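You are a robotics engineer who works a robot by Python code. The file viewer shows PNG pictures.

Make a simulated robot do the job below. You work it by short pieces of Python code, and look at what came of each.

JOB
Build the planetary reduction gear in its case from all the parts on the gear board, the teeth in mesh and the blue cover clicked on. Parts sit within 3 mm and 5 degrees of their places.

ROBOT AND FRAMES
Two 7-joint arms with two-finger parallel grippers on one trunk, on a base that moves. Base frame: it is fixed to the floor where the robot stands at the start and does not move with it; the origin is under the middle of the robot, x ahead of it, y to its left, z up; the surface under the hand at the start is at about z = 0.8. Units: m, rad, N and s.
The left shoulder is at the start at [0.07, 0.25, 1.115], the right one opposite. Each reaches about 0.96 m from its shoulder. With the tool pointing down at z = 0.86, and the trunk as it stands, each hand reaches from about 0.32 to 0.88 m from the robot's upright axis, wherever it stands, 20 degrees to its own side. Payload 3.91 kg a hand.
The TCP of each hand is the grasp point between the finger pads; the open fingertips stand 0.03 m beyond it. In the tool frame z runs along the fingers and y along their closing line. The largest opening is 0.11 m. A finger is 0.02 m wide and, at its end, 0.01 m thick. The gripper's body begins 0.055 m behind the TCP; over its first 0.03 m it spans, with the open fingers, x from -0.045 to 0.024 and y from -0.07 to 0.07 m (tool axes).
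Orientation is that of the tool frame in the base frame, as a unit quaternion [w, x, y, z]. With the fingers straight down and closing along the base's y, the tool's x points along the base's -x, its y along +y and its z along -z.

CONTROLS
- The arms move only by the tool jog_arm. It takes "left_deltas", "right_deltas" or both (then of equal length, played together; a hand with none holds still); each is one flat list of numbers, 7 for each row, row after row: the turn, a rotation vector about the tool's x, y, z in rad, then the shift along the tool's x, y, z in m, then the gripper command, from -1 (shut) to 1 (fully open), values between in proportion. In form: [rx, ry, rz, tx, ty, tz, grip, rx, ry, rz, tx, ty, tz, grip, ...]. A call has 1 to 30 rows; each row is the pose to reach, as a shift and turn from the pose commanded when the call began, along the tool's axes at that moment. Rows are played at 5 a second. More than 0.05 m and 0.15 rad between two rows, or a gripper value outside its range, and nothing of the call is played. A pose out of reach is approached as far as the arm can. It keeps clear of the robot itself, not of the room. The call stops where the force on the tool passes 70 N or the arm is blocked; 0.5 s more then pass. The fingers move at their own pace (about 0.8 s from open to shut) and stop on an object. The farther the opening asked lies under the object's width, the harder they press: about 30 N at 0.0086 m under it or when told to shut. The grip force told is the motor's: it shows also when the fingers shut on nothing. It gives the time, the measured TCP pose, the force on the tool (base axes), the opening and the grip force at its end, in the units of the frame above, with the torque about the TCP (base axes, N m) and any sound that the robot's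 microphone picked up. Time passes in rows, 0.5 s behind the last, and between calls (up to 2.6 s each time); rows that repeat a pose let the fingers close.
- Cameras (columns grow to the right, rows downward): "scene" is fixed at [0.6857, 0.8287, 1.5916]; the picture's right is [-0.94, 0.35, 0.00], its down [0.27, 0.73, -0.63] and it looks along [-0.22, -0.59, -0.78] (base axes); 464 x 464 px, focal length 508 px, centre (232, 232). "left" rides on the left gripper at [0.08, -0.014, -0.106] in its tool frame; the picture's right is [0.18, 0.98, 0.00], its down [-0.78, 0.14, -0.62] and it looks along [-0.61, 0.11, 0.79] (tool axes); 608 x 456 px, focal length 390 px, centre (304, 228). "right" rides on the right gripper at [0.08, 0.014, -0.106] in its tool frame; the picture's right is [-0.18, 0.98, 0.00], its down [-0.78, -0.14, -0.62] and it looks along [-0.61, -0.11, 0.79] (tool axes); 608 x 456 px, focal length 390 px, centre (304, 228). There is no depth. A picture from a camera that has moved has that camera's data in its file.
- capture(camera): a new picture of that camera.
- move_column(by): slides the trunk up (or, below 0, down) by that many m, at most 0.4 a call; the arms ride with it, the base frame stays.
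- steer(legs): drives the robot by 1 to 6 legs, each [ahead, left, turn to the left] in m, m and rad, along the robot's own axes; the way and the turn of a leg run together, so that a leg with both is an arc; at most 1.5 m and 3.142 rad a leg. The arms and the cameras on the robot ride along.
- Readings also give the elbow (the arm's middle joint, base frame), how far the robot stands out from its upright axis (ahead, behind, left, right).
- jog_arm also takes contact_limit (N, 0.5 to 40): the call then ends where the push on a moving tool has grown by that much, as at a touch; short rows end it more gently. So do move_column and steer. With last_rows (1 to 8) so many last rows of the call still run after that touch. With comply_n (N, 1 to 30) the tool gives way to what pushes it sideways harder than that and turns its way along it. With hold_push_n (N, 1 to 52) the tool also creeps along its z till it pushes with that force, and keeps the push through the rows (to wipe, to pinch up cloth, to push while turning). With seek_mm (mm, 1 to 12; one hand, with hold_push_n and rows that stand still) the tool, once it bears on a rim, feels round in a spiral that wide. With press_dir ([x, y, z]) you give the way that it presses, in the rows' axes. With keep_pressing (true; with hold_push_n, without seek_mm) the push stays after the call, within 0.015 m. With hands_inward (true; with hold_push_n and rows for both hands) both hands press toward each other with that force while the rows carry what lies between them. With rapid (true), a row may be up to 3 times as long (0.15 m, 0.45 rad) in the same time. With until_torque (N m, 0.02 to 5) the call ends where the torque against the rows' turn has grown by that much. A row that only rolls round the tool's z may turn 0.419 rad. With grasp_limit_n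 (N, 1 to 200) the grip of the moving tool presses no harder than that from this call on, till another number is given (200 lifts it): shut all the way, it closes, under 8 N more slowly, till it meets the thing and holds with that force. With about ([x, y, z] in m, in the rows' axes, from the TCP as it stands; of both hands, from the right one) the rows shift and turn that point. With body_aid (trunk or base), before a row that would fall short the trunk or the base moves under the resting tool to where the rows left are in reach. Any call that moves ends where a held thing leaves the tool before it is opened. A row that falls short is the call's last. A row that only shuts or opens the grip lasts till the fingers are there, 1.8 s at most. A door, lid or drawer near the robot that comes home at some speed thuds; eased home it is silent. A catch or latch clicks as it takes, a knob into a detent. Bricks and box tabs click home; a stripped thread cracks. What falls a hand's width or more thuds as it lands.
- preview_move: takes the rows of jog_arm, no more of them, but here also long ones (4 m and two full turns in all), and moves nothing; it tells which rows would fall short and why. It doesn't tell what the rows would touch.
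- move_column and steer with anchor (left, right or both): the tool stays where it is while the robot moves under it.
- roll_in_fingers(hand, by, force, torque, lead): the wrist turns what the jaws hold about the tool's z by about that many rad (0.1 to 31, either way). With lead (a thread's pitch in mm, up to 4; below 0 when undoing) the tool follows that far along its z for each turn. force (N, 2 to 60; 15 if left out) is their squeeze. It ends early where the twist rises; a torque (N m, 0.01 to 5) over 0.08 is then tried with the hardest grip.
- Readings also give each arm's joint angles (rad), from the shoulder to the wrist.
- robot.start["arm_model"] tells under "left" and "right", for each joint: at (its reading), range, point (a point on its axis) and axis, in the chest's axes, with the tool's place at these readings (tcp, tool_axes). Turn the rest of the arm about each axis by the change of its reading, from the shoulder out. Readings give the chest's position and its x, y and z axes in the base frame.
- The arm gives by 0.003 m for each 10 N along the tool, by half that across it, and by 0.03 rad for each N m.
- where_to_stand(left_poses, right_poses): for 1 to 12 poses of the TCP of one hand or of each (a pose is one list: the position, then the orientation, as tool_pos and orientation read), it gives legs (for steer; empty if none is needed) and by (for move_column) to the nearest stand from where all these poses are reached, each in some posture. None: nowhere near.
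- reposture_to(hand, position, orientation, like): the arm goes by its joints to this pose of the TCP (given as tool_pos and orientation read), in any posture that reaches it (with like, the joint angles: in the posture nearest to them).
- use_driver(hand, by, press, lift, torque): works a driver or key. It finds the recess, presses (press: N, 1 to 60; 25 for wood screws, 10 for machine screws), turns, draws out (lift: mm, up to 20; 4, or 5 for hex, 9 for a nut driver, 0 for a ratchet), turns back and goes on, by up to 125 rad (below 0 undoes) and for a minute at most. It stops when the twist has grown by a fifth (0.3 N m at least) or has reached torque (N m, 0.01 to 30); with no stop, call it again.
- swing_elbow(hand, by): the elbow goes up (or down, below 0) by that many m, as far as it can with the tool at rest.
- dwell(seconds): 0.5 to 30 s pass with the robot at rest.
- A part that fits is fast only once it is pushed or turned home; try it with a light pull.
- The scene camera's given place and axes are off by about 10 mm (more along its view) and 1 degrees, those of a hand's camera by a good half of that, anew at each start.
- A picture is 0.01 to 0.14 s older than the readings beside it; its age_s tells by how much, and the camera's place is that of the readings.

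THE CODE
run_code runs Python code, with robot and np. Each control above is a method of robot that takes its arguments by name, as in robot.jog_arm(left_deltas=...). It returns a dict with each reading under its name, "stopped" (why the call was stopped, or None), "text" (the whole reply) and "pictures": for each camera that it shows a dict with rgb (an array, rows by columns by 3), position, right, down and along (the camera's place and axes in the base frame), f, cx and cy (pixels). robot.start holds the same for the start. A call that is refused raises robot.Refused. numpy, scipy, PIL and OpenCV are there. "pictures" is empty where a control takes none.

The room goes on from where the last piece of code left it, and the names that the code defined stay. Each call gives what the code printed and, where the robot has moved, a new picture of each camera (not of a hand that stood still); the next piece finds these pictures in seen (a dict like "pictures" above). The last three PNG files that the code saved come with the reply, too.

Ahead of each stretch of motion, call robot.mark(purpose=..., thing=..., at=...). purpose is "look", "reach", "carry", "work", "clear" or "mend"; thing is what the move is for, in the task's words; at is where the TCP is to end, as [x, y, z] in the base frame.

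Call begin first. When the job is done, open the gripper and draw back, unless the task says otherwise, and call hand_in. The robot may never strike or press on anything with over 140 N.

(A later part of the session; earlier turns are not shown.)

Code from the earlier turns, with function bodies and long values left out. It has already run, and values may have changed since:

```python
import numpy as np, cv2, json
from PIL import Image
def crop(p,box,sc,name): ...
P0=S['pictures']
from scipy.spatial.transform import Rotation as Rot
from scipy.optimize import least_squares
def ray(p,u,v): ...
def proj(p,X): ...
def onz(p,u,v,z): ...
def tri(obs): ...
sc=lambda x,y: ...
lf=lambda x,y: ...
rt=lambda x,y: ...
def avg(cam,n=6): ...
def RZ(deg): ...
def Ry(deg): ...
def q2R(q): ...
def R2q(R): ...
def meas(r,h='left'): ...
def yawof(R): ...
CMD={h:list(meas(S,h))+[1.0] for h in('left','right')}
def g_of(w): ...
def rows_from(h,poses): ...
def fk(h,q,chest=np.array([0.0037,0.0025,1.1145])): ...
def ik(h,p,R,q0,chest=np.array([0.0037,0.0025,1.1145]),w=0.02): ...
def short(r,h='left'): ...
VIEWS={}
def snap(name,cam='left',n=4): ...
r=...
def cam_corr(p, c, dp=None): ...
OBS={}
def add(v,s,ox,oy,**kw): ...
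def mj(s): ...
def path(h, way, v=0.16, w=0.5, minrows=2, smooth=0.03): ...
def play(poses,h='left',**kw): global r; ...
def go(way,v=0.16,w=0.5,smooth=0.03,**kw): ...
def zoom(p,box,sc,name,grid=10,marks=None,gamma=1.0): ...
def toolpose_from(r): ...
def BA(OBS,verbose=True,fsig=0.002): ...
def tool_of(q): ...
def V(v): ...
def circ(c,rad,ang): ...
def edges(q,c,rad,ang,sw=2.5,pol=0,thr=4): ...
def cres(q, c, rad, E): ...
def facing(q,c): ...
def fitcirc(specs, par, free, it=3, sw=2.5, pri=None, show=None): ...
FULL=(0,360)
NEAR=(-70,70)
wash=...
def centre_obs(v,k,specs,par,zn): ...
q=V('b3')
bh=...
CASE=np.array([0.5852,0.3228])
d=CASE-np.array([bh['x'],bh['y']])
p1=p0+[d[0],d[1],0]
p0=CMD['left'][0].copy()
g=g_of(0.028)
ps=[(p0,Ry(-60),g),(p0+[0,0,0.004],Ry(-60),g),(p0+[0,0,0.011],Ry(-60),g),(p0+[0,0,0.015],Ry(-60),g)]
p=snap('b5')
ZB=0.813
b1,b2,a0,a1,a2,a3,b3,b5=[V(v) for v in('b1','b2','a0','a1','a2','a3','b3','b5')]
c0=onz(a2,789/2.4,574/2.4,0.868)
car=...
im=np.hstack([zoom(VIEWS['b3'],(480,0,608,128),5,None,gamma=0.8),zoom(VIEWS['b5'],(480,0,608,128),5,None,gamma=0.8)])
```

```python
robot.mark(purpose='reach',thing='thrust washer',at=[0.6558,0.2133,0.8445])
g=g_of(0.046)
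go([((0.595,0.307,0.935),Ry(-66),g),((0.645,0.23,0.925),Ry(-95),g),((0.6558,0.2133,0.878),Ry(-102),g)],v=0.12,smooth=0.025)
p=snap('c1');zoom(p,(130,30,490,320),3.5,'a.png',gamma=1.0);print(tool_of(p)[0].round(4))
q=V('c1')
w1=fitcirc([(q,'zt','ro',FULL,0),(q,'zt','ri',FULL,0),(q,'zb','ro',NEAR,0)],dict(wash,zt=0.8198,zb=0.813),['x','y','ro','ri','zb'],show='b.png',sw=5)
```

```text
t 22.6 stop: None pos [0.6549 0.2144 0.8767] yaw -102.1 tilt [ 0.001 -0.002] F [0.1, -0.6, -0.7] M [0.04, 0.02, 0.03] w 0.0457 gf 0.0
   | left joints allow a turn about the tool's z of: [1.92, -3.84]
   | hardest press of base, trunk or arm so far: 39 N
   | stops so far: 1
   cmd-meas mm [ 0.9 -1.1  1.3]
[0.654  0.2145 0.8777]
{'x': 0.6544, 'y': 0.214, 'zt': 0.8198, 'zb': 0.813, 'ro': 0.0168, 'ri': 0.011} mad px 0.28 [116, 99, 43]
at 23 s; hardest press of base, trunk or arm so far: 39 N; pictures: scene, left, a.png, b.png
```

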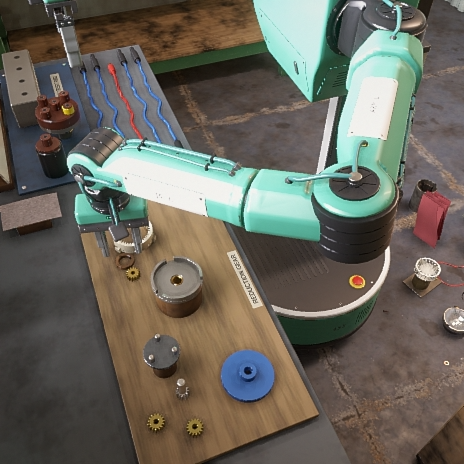

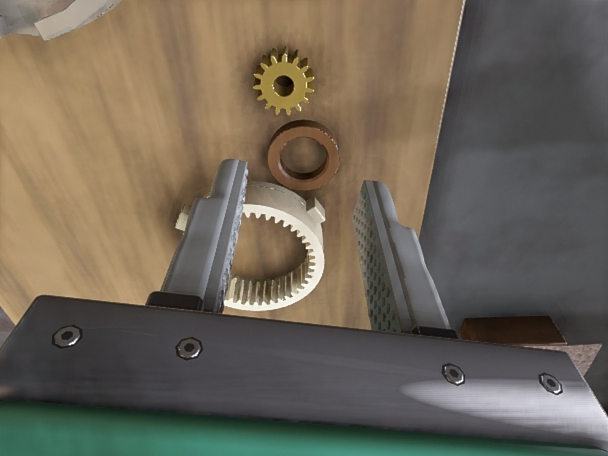

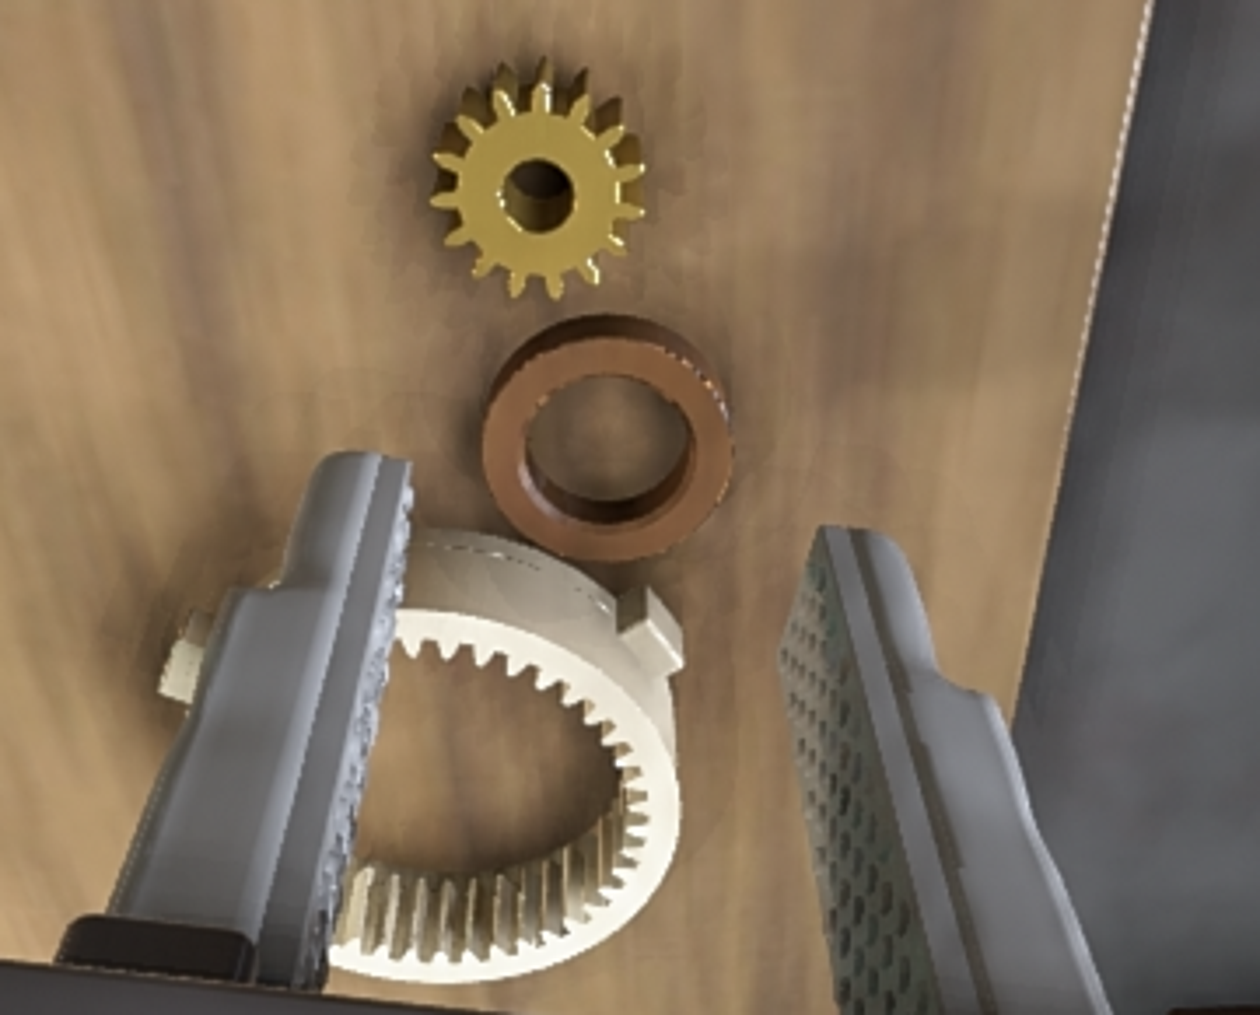

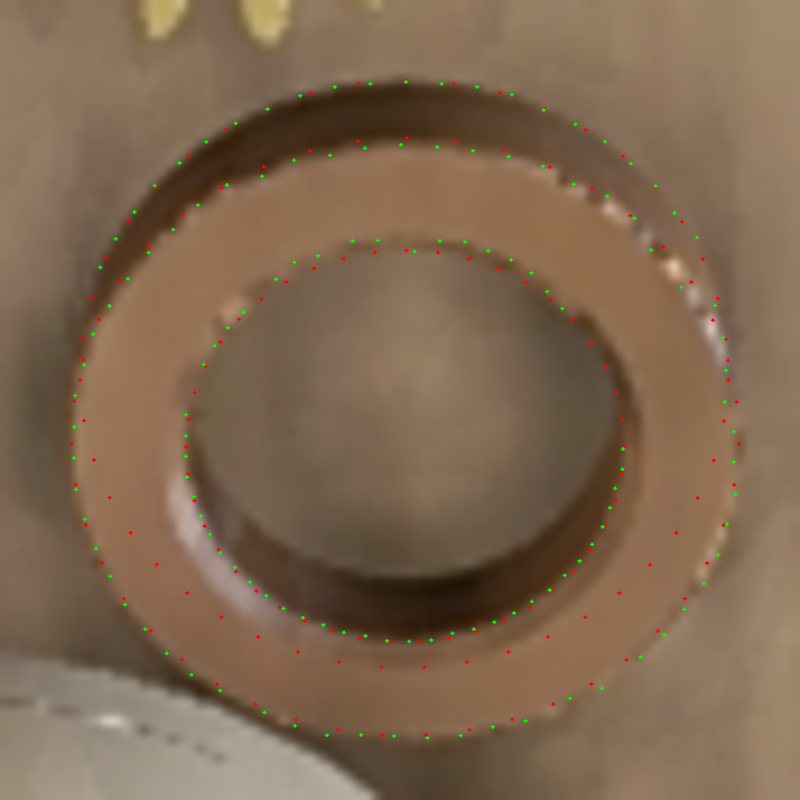

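```python
OBS[('c1','wash')]=tuple(proj(q,[w1['x'],w1['y'],w1['zt']]))
add('c1',3.5,130,30,plC=(537.5,197))
C,DV,X=BA(OBS)
pg=np.array([0.6550,0.2137,0.8445])
ps=path('left',[(pg,Ry(-102),g_of(0.044))],v=0.05)
ps+=[(pg,Ry(-102),-1.0)]
play(ps)
p=snap('c2');zoom(p,(200,110,420,260),5,'a.png',gamma=0.8);print(tool_of(p)[0].round(4))
```

```text
cost 46.08578562496688 78
c [-2.500e-03  9.200e-03  3.300e-03 -1.700e-03 -5.000e-03 -3.300e-03
 -1.000e-04  9.500e-03  3.010e-02  6.000e-04  8.136e-01] 
sd [0.002  0.0016 0.0015 0.0003 0.0009 0.0014 0.0019 0.0001 0.0014 0.0002
 0.0016]
a0 [ 0.0007 -0.0009 -0.0008  0.0002  0.0001  0.0001]
a1 [-0.0003  0.0013 -0.0005 -0.0004 -0.0001 -0.0001]
a2 [-0.0004  0.0004  0.0013 -0.0002 -0.0001  0.0001]
a3 [ 0.0006 -0.0006 -0.0007  0.0005  0.0002 -0.0003]
b1 [-0.0001  0.0003  0.0005 -0.0001 -0.      0.    ]
b3 [-0.0003  0.0002 -0.0001 -0.0003  0.      0.0001]
c1 [-0.0003 -0.0002  0.0001  0.0002 -0.0001  0.0002]
L1 [0.4544 0.2578 0.8137]
L2 [0.4723 0.2579 0.8134]
L3 [0.454  0.387  0.8136]
L4 [0.4717 0.3877 0.8136]
bush [0.4795 0.1467 0.8365]
c1 [0.4488 0.5891 0.8135]
c3 [0.7209 0.5926 0.8075]
cov [0.527  0.4978 0.8372]
hole [0.5851 0.3229 0.8687]
plA [0.6787 0.5187 0.8253]
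plB [0.6289 0.5453 0.8259]
plC [0.6476 0.2498 0.8247]
sun [0.63   0.4888 0.8589]
wash [0.6547 0.2139 0.8203]
t 24.8 stop: None pos [0.6558 0.2146 0.8435] yaw -102.0 tilt [0.002 0.001] F [3.0, 1.8, 1.2] M [0.03, 0.01, -0.03] w 0.0332 gf 30.6
   | left joints allow a turn about the tool's z of: [1.92, -3.84]
   | hardest press of base, trunk or arm so far: 39 N
   | stops so far: 1
   cmd-meas mm [-0.8 -0.9  1. ]
[0.6545 0.2144 0.8452]
at 25 s; hardest press of base, trunk or arm so far: 39 N; pictures: scene, left, a.png
```

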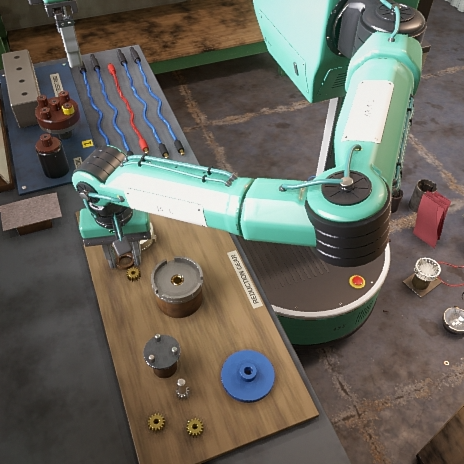

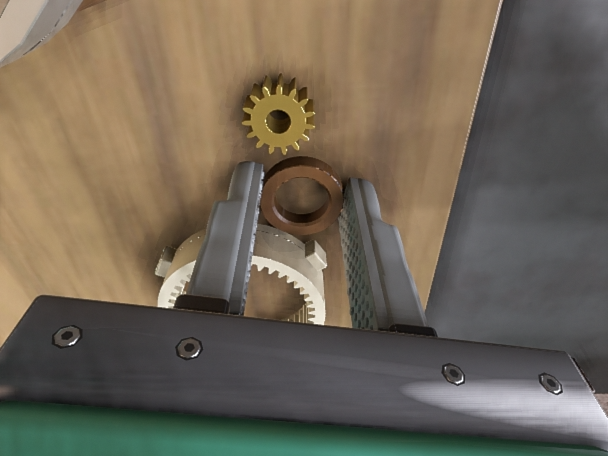

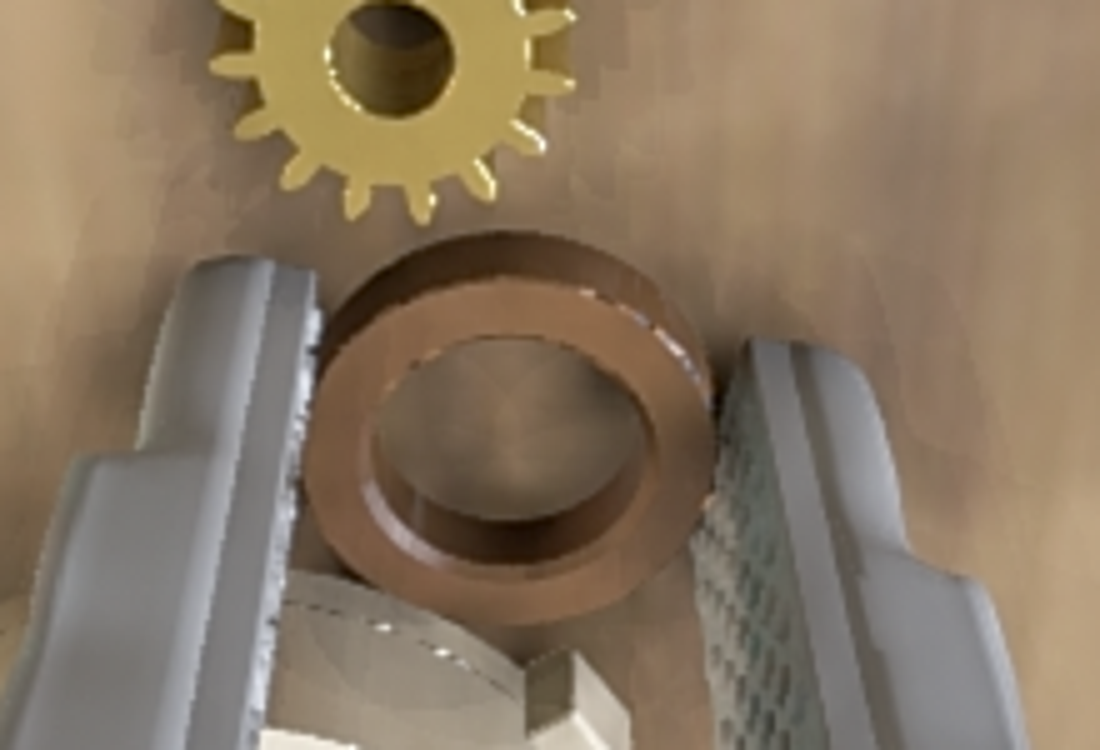

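```python
robot.mark(purpose='carry',thing='thrust washer',at=[0.585,0.3228,0.900])
go([((0.655,0.215,0.895),Ry(-102),-1),((0.63,0.255,0.945),Ry(-96),-1),((0.588,0.318,0.935),Ry(-90),-1),((0.585,0.3225,0.922),Ry(-90),-1),((0.585,0.3225,0.905),Ry(-90),-1)],v=0.11,smooth=0.015)
p=snap('c3');zoom(p,(160,50,460,300),4,'a.png',gamma=0.9);print(tool_of(p)[0].round(4))
```

```text
t 27.8 stop: stopped in row 13 (left hand): the held thing left the tool; the commanded pose is now the measured one pos [0.5874 0.3223 0.9313] yaw -90.0 tilt [-0.003 -0.003] F [-0.7, 0.1, 0.1] M [0.0, -0.03, 0.04] w 0.0 gf 23.1
   | left joints allow a turn about the tool's z of: [2.094, -3.84]
   | hardest press of base, trunk or arm so far: 39 N
   | stops so far: 1
   | stopped in row 13 (left hand): the held thing left the tool; the commanded pose is now the measured one
   cmd-meas mm [0. 0. 0.]
[0.587  0.3211 0.9315]
at 28 s; hardest press of base, trunk or arm so far: 39 N; pictures: scene, left, a.png
```

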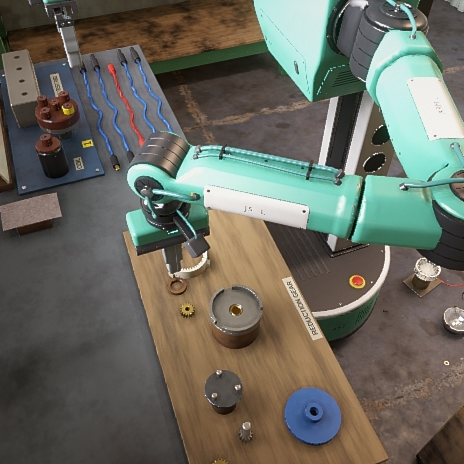

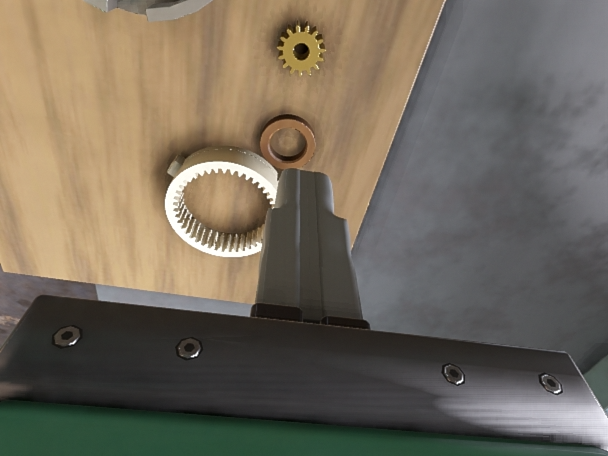

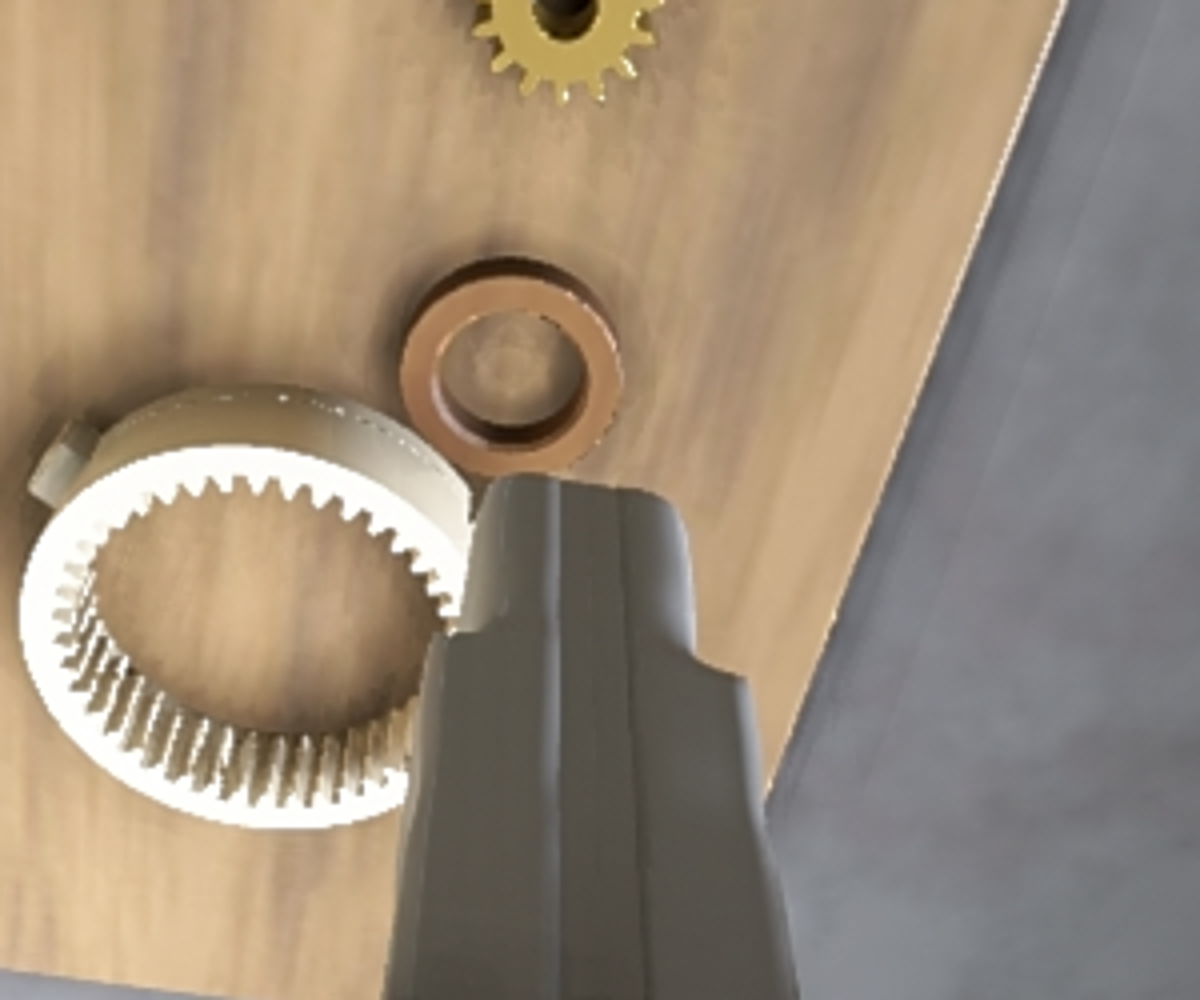

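```python
VIEWS['s0']=P0['scene']
ps_=snap('s1','scene',6)
crop(ps_,(110,190,400,464),4,'a.png')
crop(VIEWS['c3'],(0,0,608,330),2.4,'b.png')
print(r['text'])
```

```text
clock: 27.8
left_tool_pos: [0.5874, 0.3223, 0.9313]
left_orientation: [0.0, 0.707, 0.707, -0.002]
left_wrist_force: [-0.7, 0.1, 0.1]
left_moment: [0.0, -0.03, 0.04]
left_grip_width: 0.0
left_grip_force: 23.1
left_joint angles: [1.644, 1.265, -1.641, 1.925, 1.592, -1.562, -0.911]
left_elbow: [0.2806, 0.5308, 1.1304]
right_tool_pos: [0.6459, -0.0601, 1.1239]
right_orientation: [-0.001, -0.001, 1.0, 0.0]
right_wrist_force: [-0.9, -0.2, 0.9]
right_moment: [-0.02, 0.0, -0.01]
right_grip_width: 0.1101
right_grip_force: 0.1
right_joint angles: [1.705, 0.154, -1.227, 1.424, -1.487, 1.95, -1.833]
right_elbow: [0.5328, -0.3875, 1.1782]
left joints allow a turn about the tool's z of: [2.094, -3.84]
trunk travel left (down, up): [-0.553, 0.387]
robot x, y, heading: [0.0684, -0.0939, -0.005]
stands out: [0.625, 0.29, 0.701, 0.369]
chest position: [0.0739, -0.093, 1.1175]
chest axes: [[1.0, -0.0005, -0.0037], [0.0005, 1.0, -0.0014], [0.0037, 0.0014, 1.0]]
hardest press of base, trunk or arm so far: 39 N
stops so far: 1
stopped in row 13 (left hand): the held thing left the tool; the commanded pose is now the measured one
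at 28 s; hardest press of base, trunk or arm so far: 39 N; pictures: a.png, b.png
```

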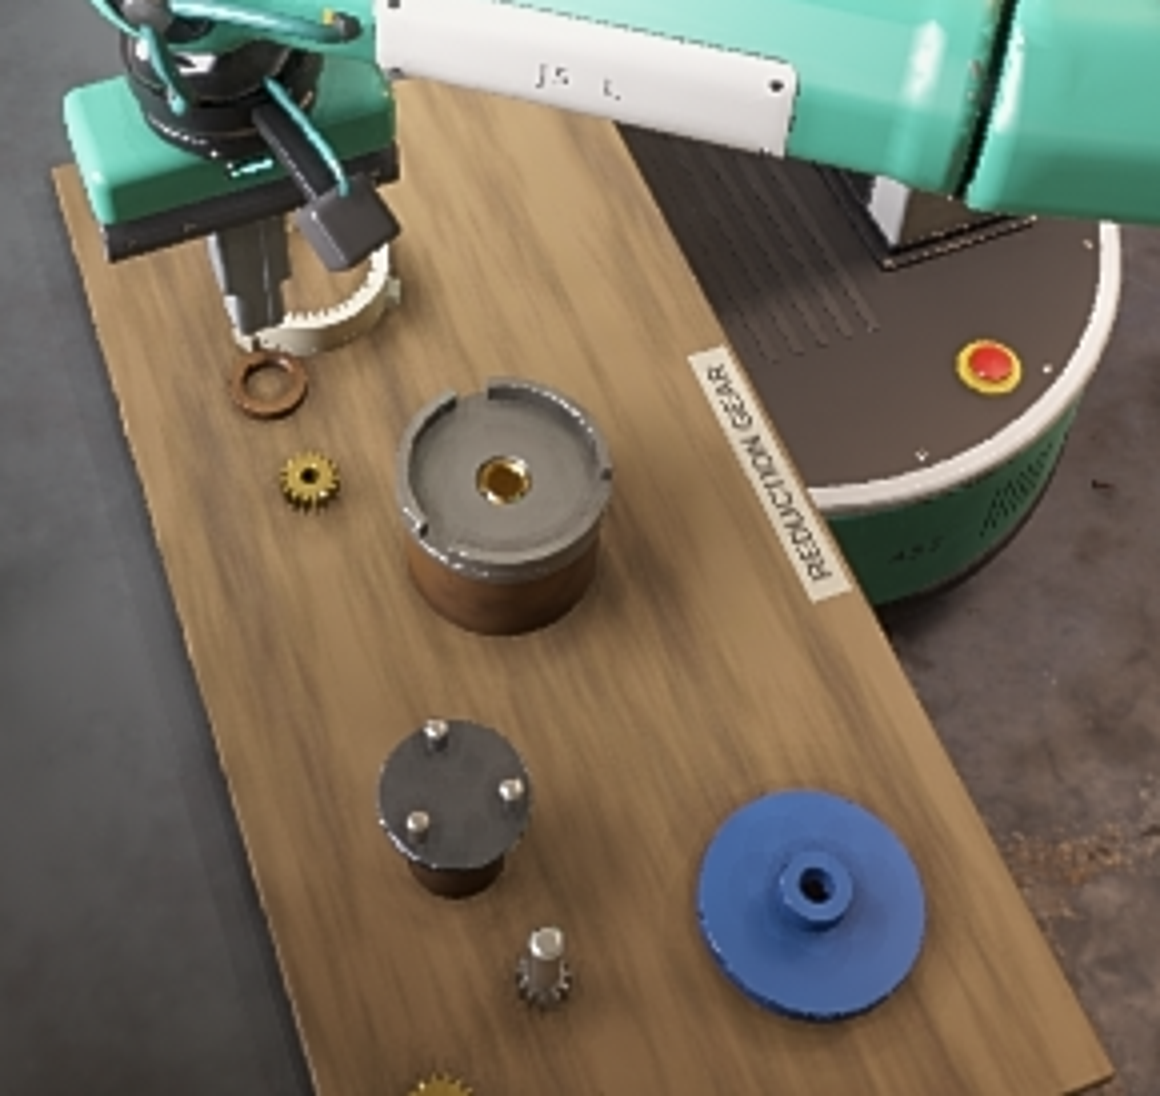

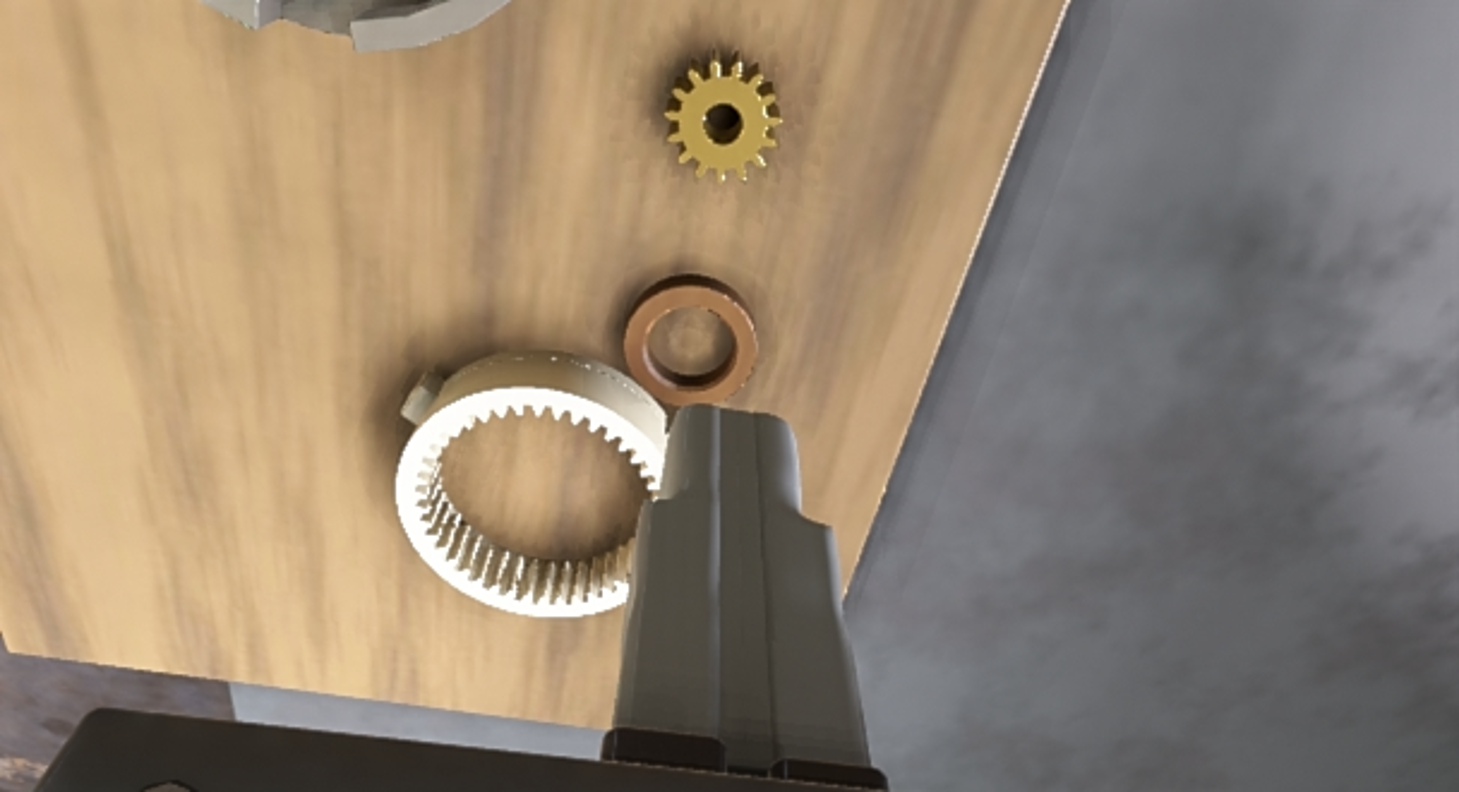

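```python
s0pts={'L1':(707,322),'L2':(667,331),'L3':(811,542),'L4':(773,553),'hole':(468,440),'wash':(260,364),'cov':(752,802),'plA':(384,1006),'plB':(540,1026),'plC':(292,411),'sun':(485,848),'c1':(1035,975),'bush':(573,137)}
s0pts={k:(60+x/4,170+y/4) for k,(x,y) in s0pts.items()}
def f(c): 
    q=cam_corr(VIEWS['s0'],c);return np.r_[np.concatenate([proj(q,X[k])-uv for k,uv in s0pts.items()])/0.5,c[:3]/0.02,c[3:6]/0.015]
s=least_squares(f,np.zeros(6),x_scale=0.01);CS=s.x;print(CS.round(4),(s.fun[:-6]*0.5).round(1))
def VS(v): return cam_corr(VIEWS[v],CS)
X['c2']=onz(VS('s0'),60+60/4,170+168/4,ZB);X['c4']=onz(VS('s0'),60+570/4,170+40/4,ZB);print(X['c2'],X['c4'])
s1pts={'L1':(725,346),'L2':(687,357),'L3':(853,591),'L4':(813,603),'hole':(503,480),'wash':(268,380),'c1':(1112,1073),'c2':(52,172)}
s1pts={k:(110+x/4,190+y/4) for k,(x,y) in s1pts.items()}
q=V('c3');w3=fitcirc([(q,'zt','ro',(-130,130),0),(q,'zt','ri',FULL,0),(q,'zb','ro',NEAR,0)],dict(w1,**dict(zip('xy',onz(q,288,143,0.82)[:2]))),['x','y','ro','ri'],sw=3)
uvw=proj(q,[w3['x'],w3['y'],w3['zt']])
def TB(x,P): return Rot.from_rotvec(x[:3]).apply(P-X['hole'])+X['hole']+x[3:]
def f(x): return np.r_[np.concatenate([proj(VS('s1'),TB(x,X[k]))-uv for k,uv in s1pts.items()]),2*(proj(q,TB(x,X['wash']))-uvw),proj(q,TB(x,X['c4']))-[8/2.4,651/2.4]]
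s=least_squares(f,np.r_[0,0,0,-.06,.1,0]);print(np.degrees(s.x[:3]).round(2),s.x[3:].round(4),s.fun.round(1))
for k in('c1','c2','c3','c4','hole','wash'): print(k,X[k].round(4),TB(s.x,X[k]).round(4))
```

```text
[ 0.01    0.0082 -0.0009  0.0013 -0.0117  0.0369] [-1.  -0.5  0.1  0.   0.1 -0.   0.3  0.7 -0.2  0.7 -0.1 -0.6  0.1 -0.2
  0.4 -0.2 -0.3 -0.3  0.1  0.3 -0.4 -0.   0.3 -0.   0.4  0.2]
[0.72016612 0.05572938 0.813     ] [0.45293893 0.05847926 0.813     ]
{'x': 0.582, 'y': 0.3006, 'zt': 0.8198, 'zb': 0.813, 'ro': 0.0166, 'ri': 0.0112} mad px 0.24 [84, 102, 41]
[-0.08  0.18 -1.31] [-0.0701  0.0881 -0.0007] [-0.2 -0.   0.1  0.1 -0.5 -0.3 -0.   0.3 -0.5  1.2 -0.1  1.   0.9 -0.3
 -0.5 -0.3 -0.2  0.3 -0.2 -0.3]
c1 [0.4488 0.5891 0.8135] [0.3846 0.6802 0.8129]
c2 [0.7202 0.0557 0.813 ] [0.6438 0.1407 0.8123]
c3 [0.7209 0.5926 0.8075] [0.6567 0.6774 0.8059]
c4 [0.4529 0.0585 0.813 ] [0.3767 0.1496 0.8131]
hole [0.5851 0.3229 0.8687] [0.515  0.4109 0.868 ]
wash [0.6547 0.2139 0.8203] [0.582  0.3003 0.8196]
at 28 s; hardest press of base, trunk or arm so far: 39 N; pictures: none, as the robot has not moved
```

```python
c0=onz(q,545/2.4,500/2.4,0.8352)
rg=fitcirc([(q,'zt','ro',[(-150,30),(150,210)],0)],dict(x=c0[0],y=c0[1],zt=0.8355,ro=.0378),['x','y'],show='a.png',sw=5,it=4)
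plC=onz(q,723/2.4,123/2.4,0.8247);print('plC',plC)
lug=onz(q,418/2.4,405/2.4,0.825);print('lug ang',np.degrees(np.arctan2(lug[1]-rg['y'],lug[0]-rg['x'])))
def finger_clear(c,yaw,w,obst,th=0.012):
    u=RZ(yaw+90)[:2,0];v=RZ(yaw)[:2,0];out=[]
    for (o,rad) in obst:
        d=np.array(o[:2])-c[:2];a=abs(d@u);b=abs(d@v)
        out.append(np.hypot(max(w/2-a,a-w/2-th,0),max(b-0.01,0))-rad)
    return np.round(np.array(out)*1000,1)
H=np.array([0.582,0.3004])
la=np.arctan2(lug[1]-rg['y'],lug[0]-rg['x'])
obst=[((rg['x'],rg['y']),0.0378),(plC,0.013)]+[((rg['x']+0.04*np.cos(la+k*2.094),rg['y']+0.04*np.sin(la+k*2.094)),0.006) for k in range(3)]
for y in(-90,-100,-110,-120): print(y,finger_clear(H,y,0.044,obst))
```

```text
{'x': 0.549, 'y': 0.2538, 'zt': 0.8355, 'ro': 0.0378} mad px 0.22 [57]
plC [0.58014462 0.35572815 0.8247    ]
lug ang 148.14684012717092
-90 [-1.2 36.6 30.4 70.5 20.5]
-100 [ 3.8 32.4 32.4 75.2 16.6]
-110 [ 7.8 28.4 36.  79.3 12.5]
-120 [11.9 24.  40.9 76.5  8.3]
at 28 s; hardest press of base, trunk or arm so far: 39 N; pictures: a.png
```

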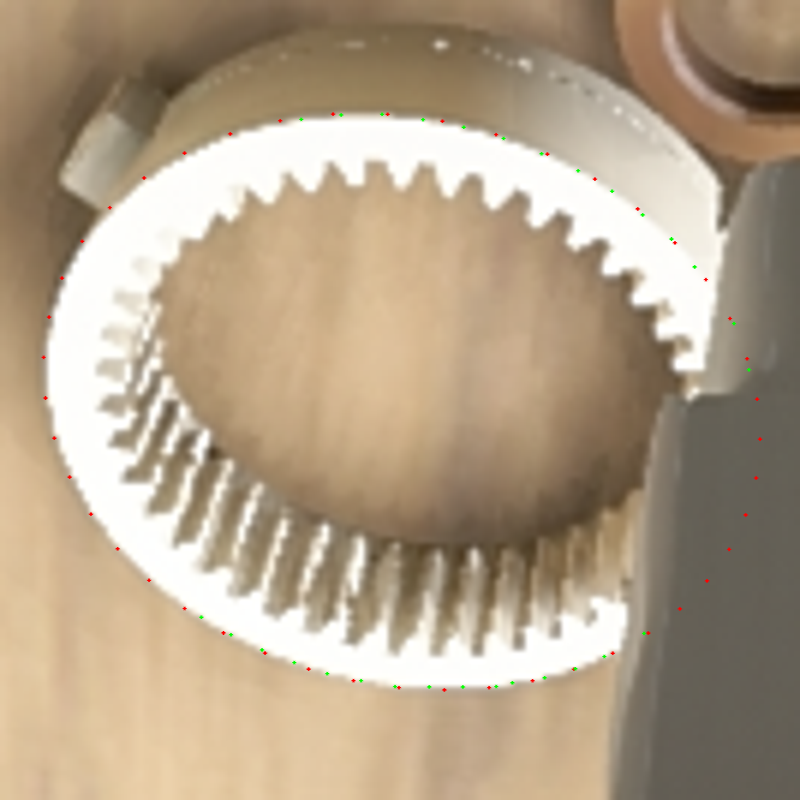

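```python
robot.mark(purpose='mend',thing='gear board',at=[0.582,0.3004,0.8445])
pg=np.array([0.582,0.3004,0.8445])
ps=path('left',[((0.583,0.303,0.89),Ry(-113),g_of(0.046)),((0.582,0.3004,0.87),Ry(-115),g_of(0.046)),(pg,Ry(-115),g_of(0.045))],v=0.06,w=0.4,smooth=0.01)
ps=[(p,R,g_of(0.046)) for p,R,g in ps]
play(ps,contact_limit=10)
p=snap('d1');zoom(p,(160,50,460,300),4,'a.png',gamma=0.9);print(tool_of(p)[0].round(4))
```

```text
t 31.9 stop: None pos [0.5831 0.2982 0.8449] yaw -114.7 tilt [-0.001 -0.003] F [0.6, 0.2, 0.3] M [0.03, 0.0, 0.04] w 0.046 gf 0.1
   | left joints allow a turn about the tool's z of: [1.571, -4.189]
   | hardest press of base, trunk or arm so far: 39 N
   | stops so far: 1
   cmd-meas mm [-1.1  2.2 -0.4]
[0.5815 0.2999 0.8451]
at 32 s; hardest press of base, trunk or arm so far: 39 N; pictures: scene, left, a.png
```

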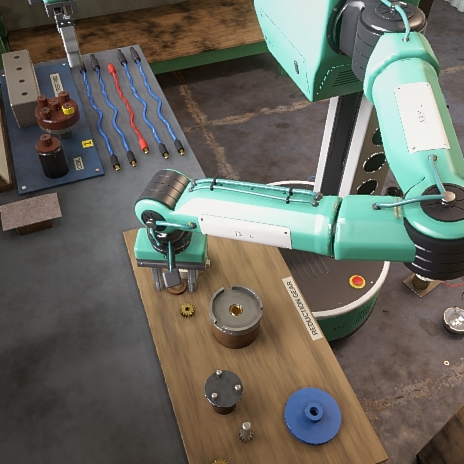

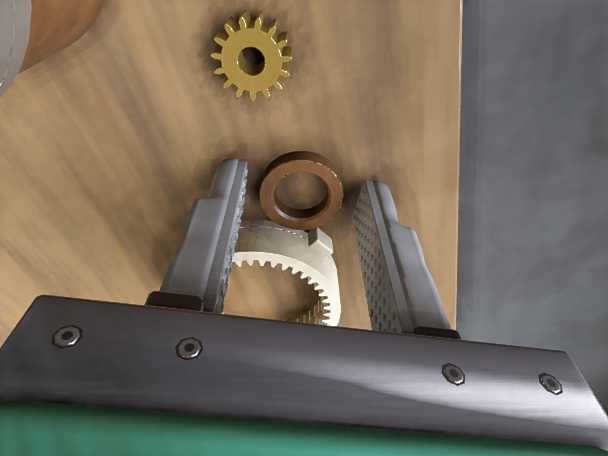

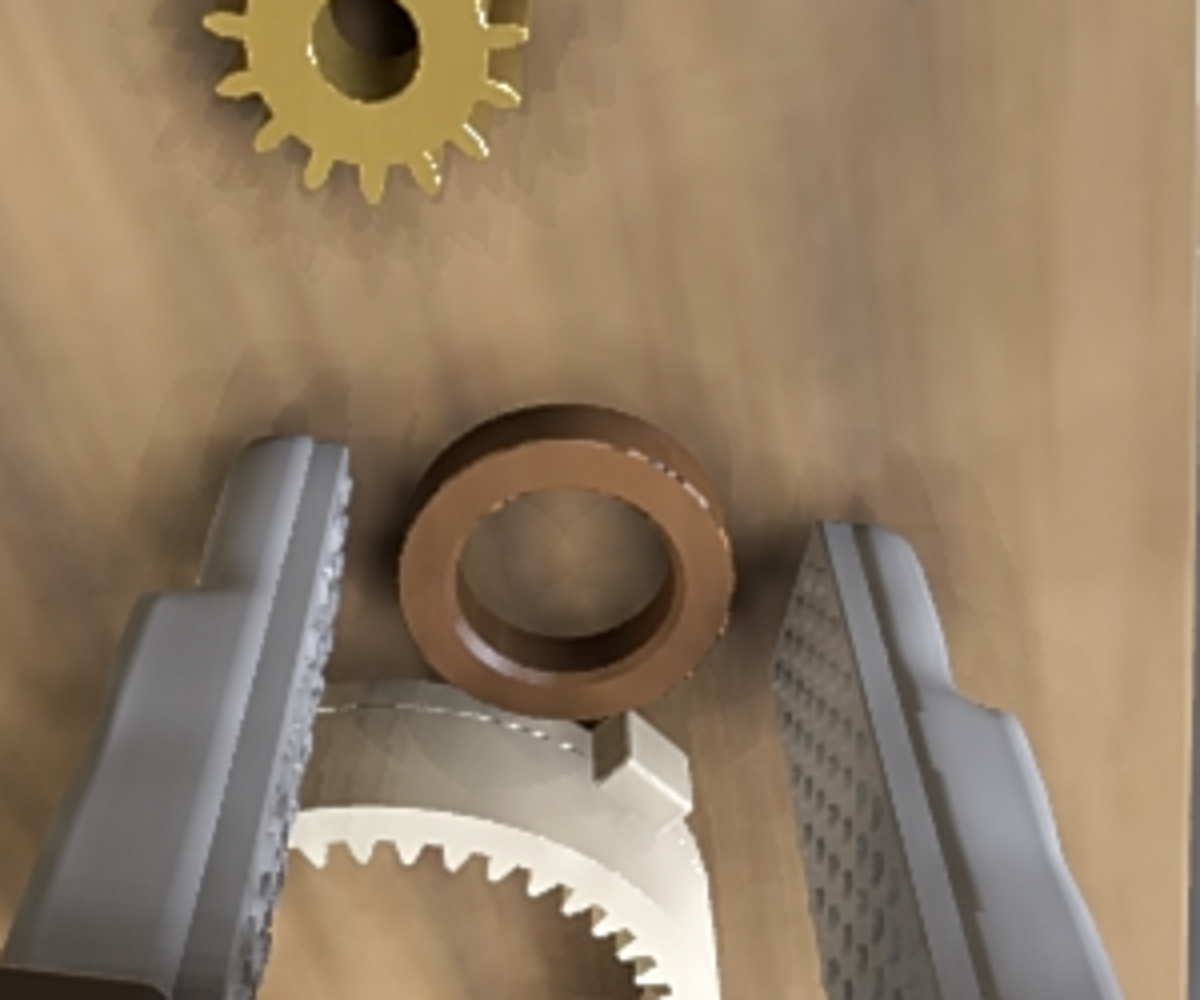

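```python
robot.mark(purpose='mend',thing='gear board',at=[0.6547,0.2139,0.8445])
p0=CMD['left'][0].copy()
ps=[(p0,Ry(-115),-1.0)]+[(p,R,-1.0) for p,R,g in path('left',[((0.6550,0.2135,0.8445),Ry(-113.7),-1)],v=0.045)]
play(ps,contact_limit=35)
p=snap('d2');print(tool_of(p)[0].round(4))
ps_=snap('s2','scene',6)
crop(ps_,(60,170,330,464),4,'a.png')
```

```text
t 37.3 stop: None pos [0.6543 0.2166 0.8435] yaw -113.7 tilt [0.    0.007] F [-4.6, 10.6, 0.4] M [0.28, 0.24, -0.07] w 0.0336 gf 29.8
   | left joints allow a turn about the tool's z of: [1.745, -4.189]
   | hardest press of base, trunk or arm so far: 39 N
   | stops so far: 1
   cmd-meas mm [ 0.7 -3.1  1. ]
[0.6537 0.2172 0.8433]
at 37 s; hardest press of base, trunk or arm so far: 39 N; pictures: scene, left, a.png
```

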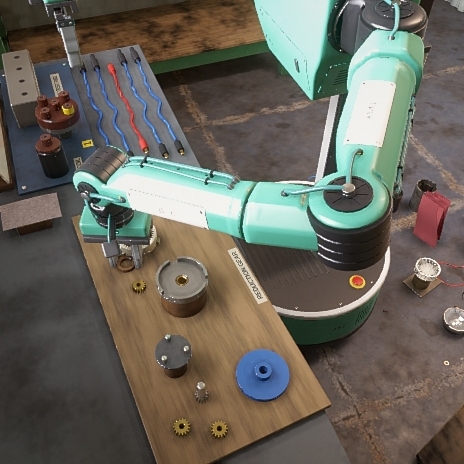

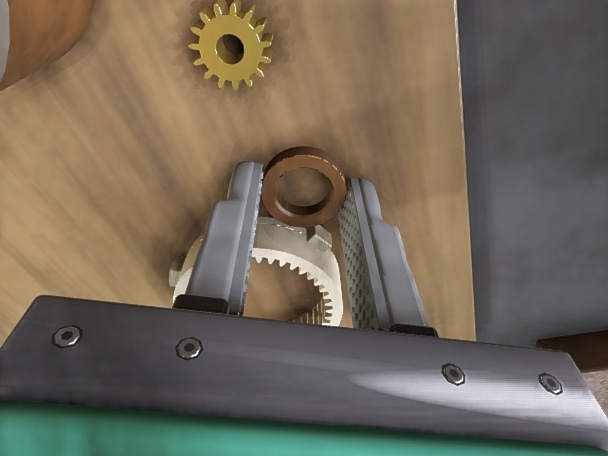

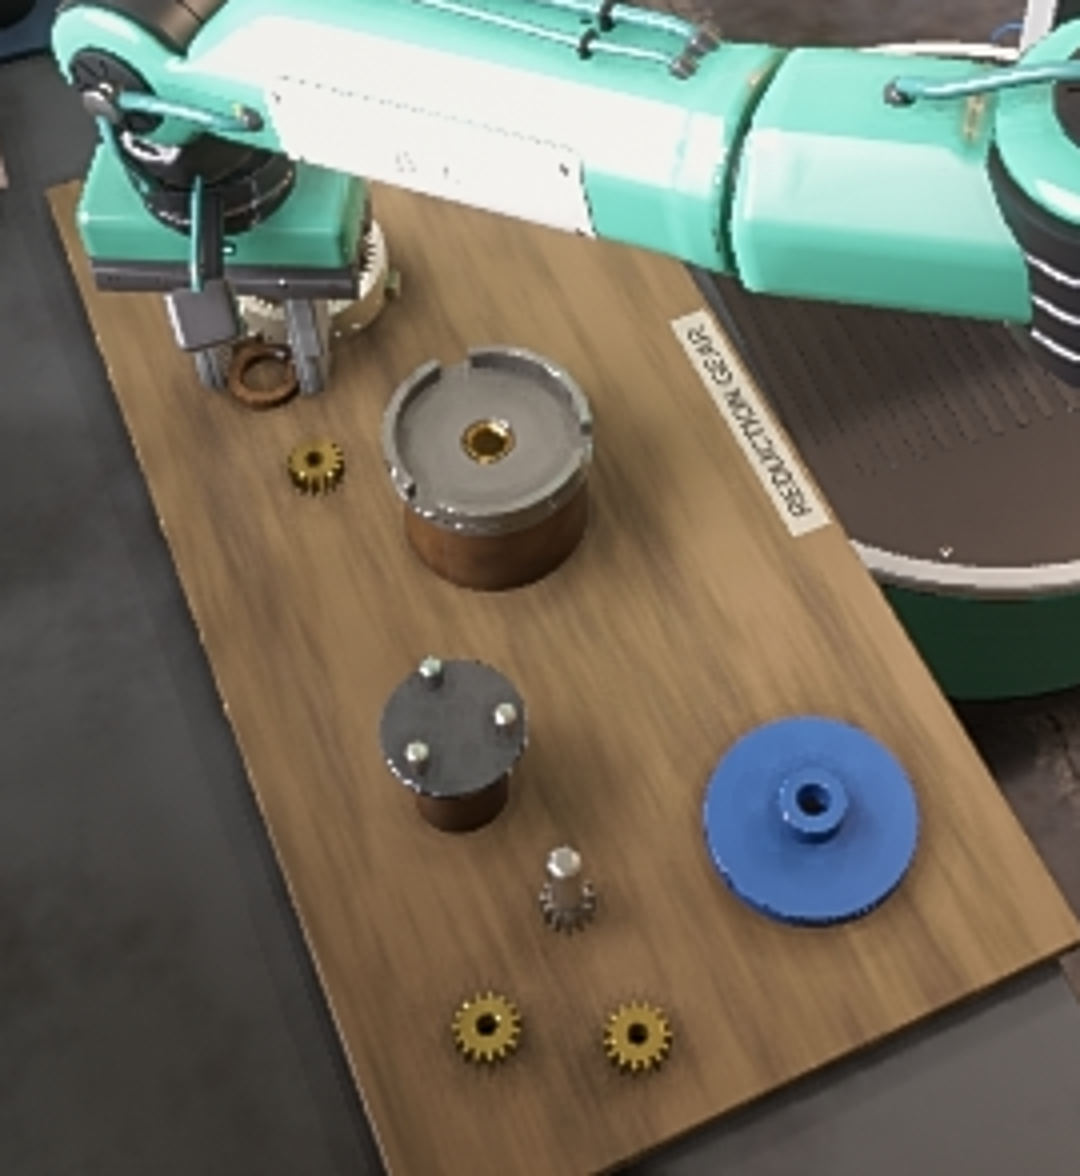

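```python
s2pts={'L1':(703,309),'L2':(669,321),'L3':(830,523),'L4':(793,535),'hole':(488,441),'wash':(265,373),'c2':(47,190)}
s2pts={k:(60+x/4,170+y/4) for k,(x,y) in s2pts.items()}
def f(x): return np.concatenate([proj(VS('s2'),TB(np.r_[0,0,x[0],x[1],x[2],0],X[k]))-uv for k,uv in s2pts.items()])
s=least_squares(f,np.zeros(3));print(np.degrees(s.x[0]),s.x[1:],s.fun.round(1));XB=np.r_[0,0,s.x,0]
for k in('c1','c2','c3','c4','hole','wash'): print(k,X[k].round(4),TB(XB,X[k]).round(4))
print('carrier',TB(XB,np.array([car['x'],car['y'],car['zt']])))
NOW={}
for k,(x,y),z in[('cov',(813,799),.8372),('sun',(564,860),.859),('plA',(487,1024),.825),('plB',(638,1033),.825),('plC',(315,458),.825),('pin1',(430,667),.881),('pin2',(505,713),.881),('pin3',(416,752),.881),('car',(454,724),.869)]:
    NOW[k]=onz(VS('s2'),60+x/4,170+y/4,z);print(k,NOW[k].round(4))
```

```text
3.7382216469190186 [-0.007686    0.00204394] [ 0.4 -0.2  0.3 -0.   0.  -0.4  0.4  0.6 -0.4  0.1 -0.1 -0.2 -0.6 -0.2]
c1 [0.4488 0.5891 0.8135] [0.424  0.5817 0.8135]
c2 [0.7202 0.0557 0.813 ] [0.7296 0.0671 0.813 ]
c3 [0.7209 0.5926 0.8075] [0.6953 0.6029 0.8075]
c4 [0.4529 0.0585 0.813 ] [0.4628 0.0525 0.813 ]
hole [0.5851 0.3229 0.8687] [0.5774 0.3249 0.8687]
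wash [0.6547 0.2139 0.8203] [0.654  0.2207 0.8203]
carrier [0.62815274 0.44254679 0.86897352]
cov [0.505  0.5051 0.8372]
sun [0.6039 0.5036 0.859 ]
plA [0.6463 0.5381 0.825 ]
plB [0.5963 0.5604 0.825 ]
plC [0.6443 0.2775 0.825 ]
pin1 [0.6291 0.4235 0.881 ]
pin2 [0.6085 0.4514 0.881 ]
pin3 [0.6435 0.4548 0.881 ]
car [0.6266 0.4429 0.869 ]
at 37 s; hardest press of base, trunk or arm so far: 39 N; pictures: none, as the robot has not moved
```

```python
pm=meas(r)[0];R_=CMD['left'][1]
robot.mark(purpose='clear',thing='gear board',at=[0.654,0.219,0.89])
p1=np.array([0.6543,0.2185,0.8445]);g=g_of(0.046)
ps=[(p1,R_,-1.0),(p1,R_,g)]
CM0=list(CMD['left']);CMD['left']=[p1,R_,g]
ps+=path('left',[((0.6543,0.2195,0.885),R_,g)],v=0.08);CMD['left']=CM0
play(ps)
robot.mark(purpose='reach',thing='planet carrier',at=[0.628,0.4425,0.8945])
g=g_of(0.072)
go([((0.652,0.25,0.935),Ry(-108),g_of(0.055)),((0.632,0.41,0.945),Ry(-85),g),((0.628,0.4425,0.93),Ry(-80),g)],v=0.14,smooth=0.025)
p=snap('e1');zoom(p,(130,30,490,320),3.5,'a.png',gamma=1.0);print(tool_of(p)[0].round(4))
q=V('e1')
car=fitcirc([(q,'zt','ro',[(-70,70),(130,230)],0)],dict(x=.628,y=.4425,zt=.869,ro=.0272),['x','y','ro'],show='b.png',sw=6,it=4)
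```

```text
t 39.2 stop: None pos [0.6549 0.2199 0.8865] yaw -113.7 tilt [ 0.002 -0.006] F [0.0, -0.1, -0.2] M [0.01, 0.0, 0.02] w 0.0456 gf 0.0
   | left joints allow a turn about the tool's z of: [1.745, -4.189]
   | hardest press of base, trunk or arm so far: 39 N
   | stops so far: 1
   cmd-meas mm [-0.6 -0.4 -1.5]
t 42.1 stop: None pos [0.6286 0.4392 0.9287] yaw -80.2 tilt [-0.001 -0.002] F [0.5, 0.0, -0.6] M [-0.02, 0.04, 0.02] w 0.0718 gf 0.1
   | left joints allow a turn about the tool's z of: [1.92, -4.014]
   | hardest press of base, trunk or arm so far: 39 N
   | stops so far: 1
   cmd-meas mm [-0.6  3.3  1.3]
[0.6284 0.4404 0.9302]
{'x': 0.6286, 'y': 0.4449, 'zt': 0.869, 'ro': 0.0275} mad px 0.15 [68]
at 42 s; hardest press of base, trunk or arm so far: 39 N; pictures: scene, left, a.png, b.png
```

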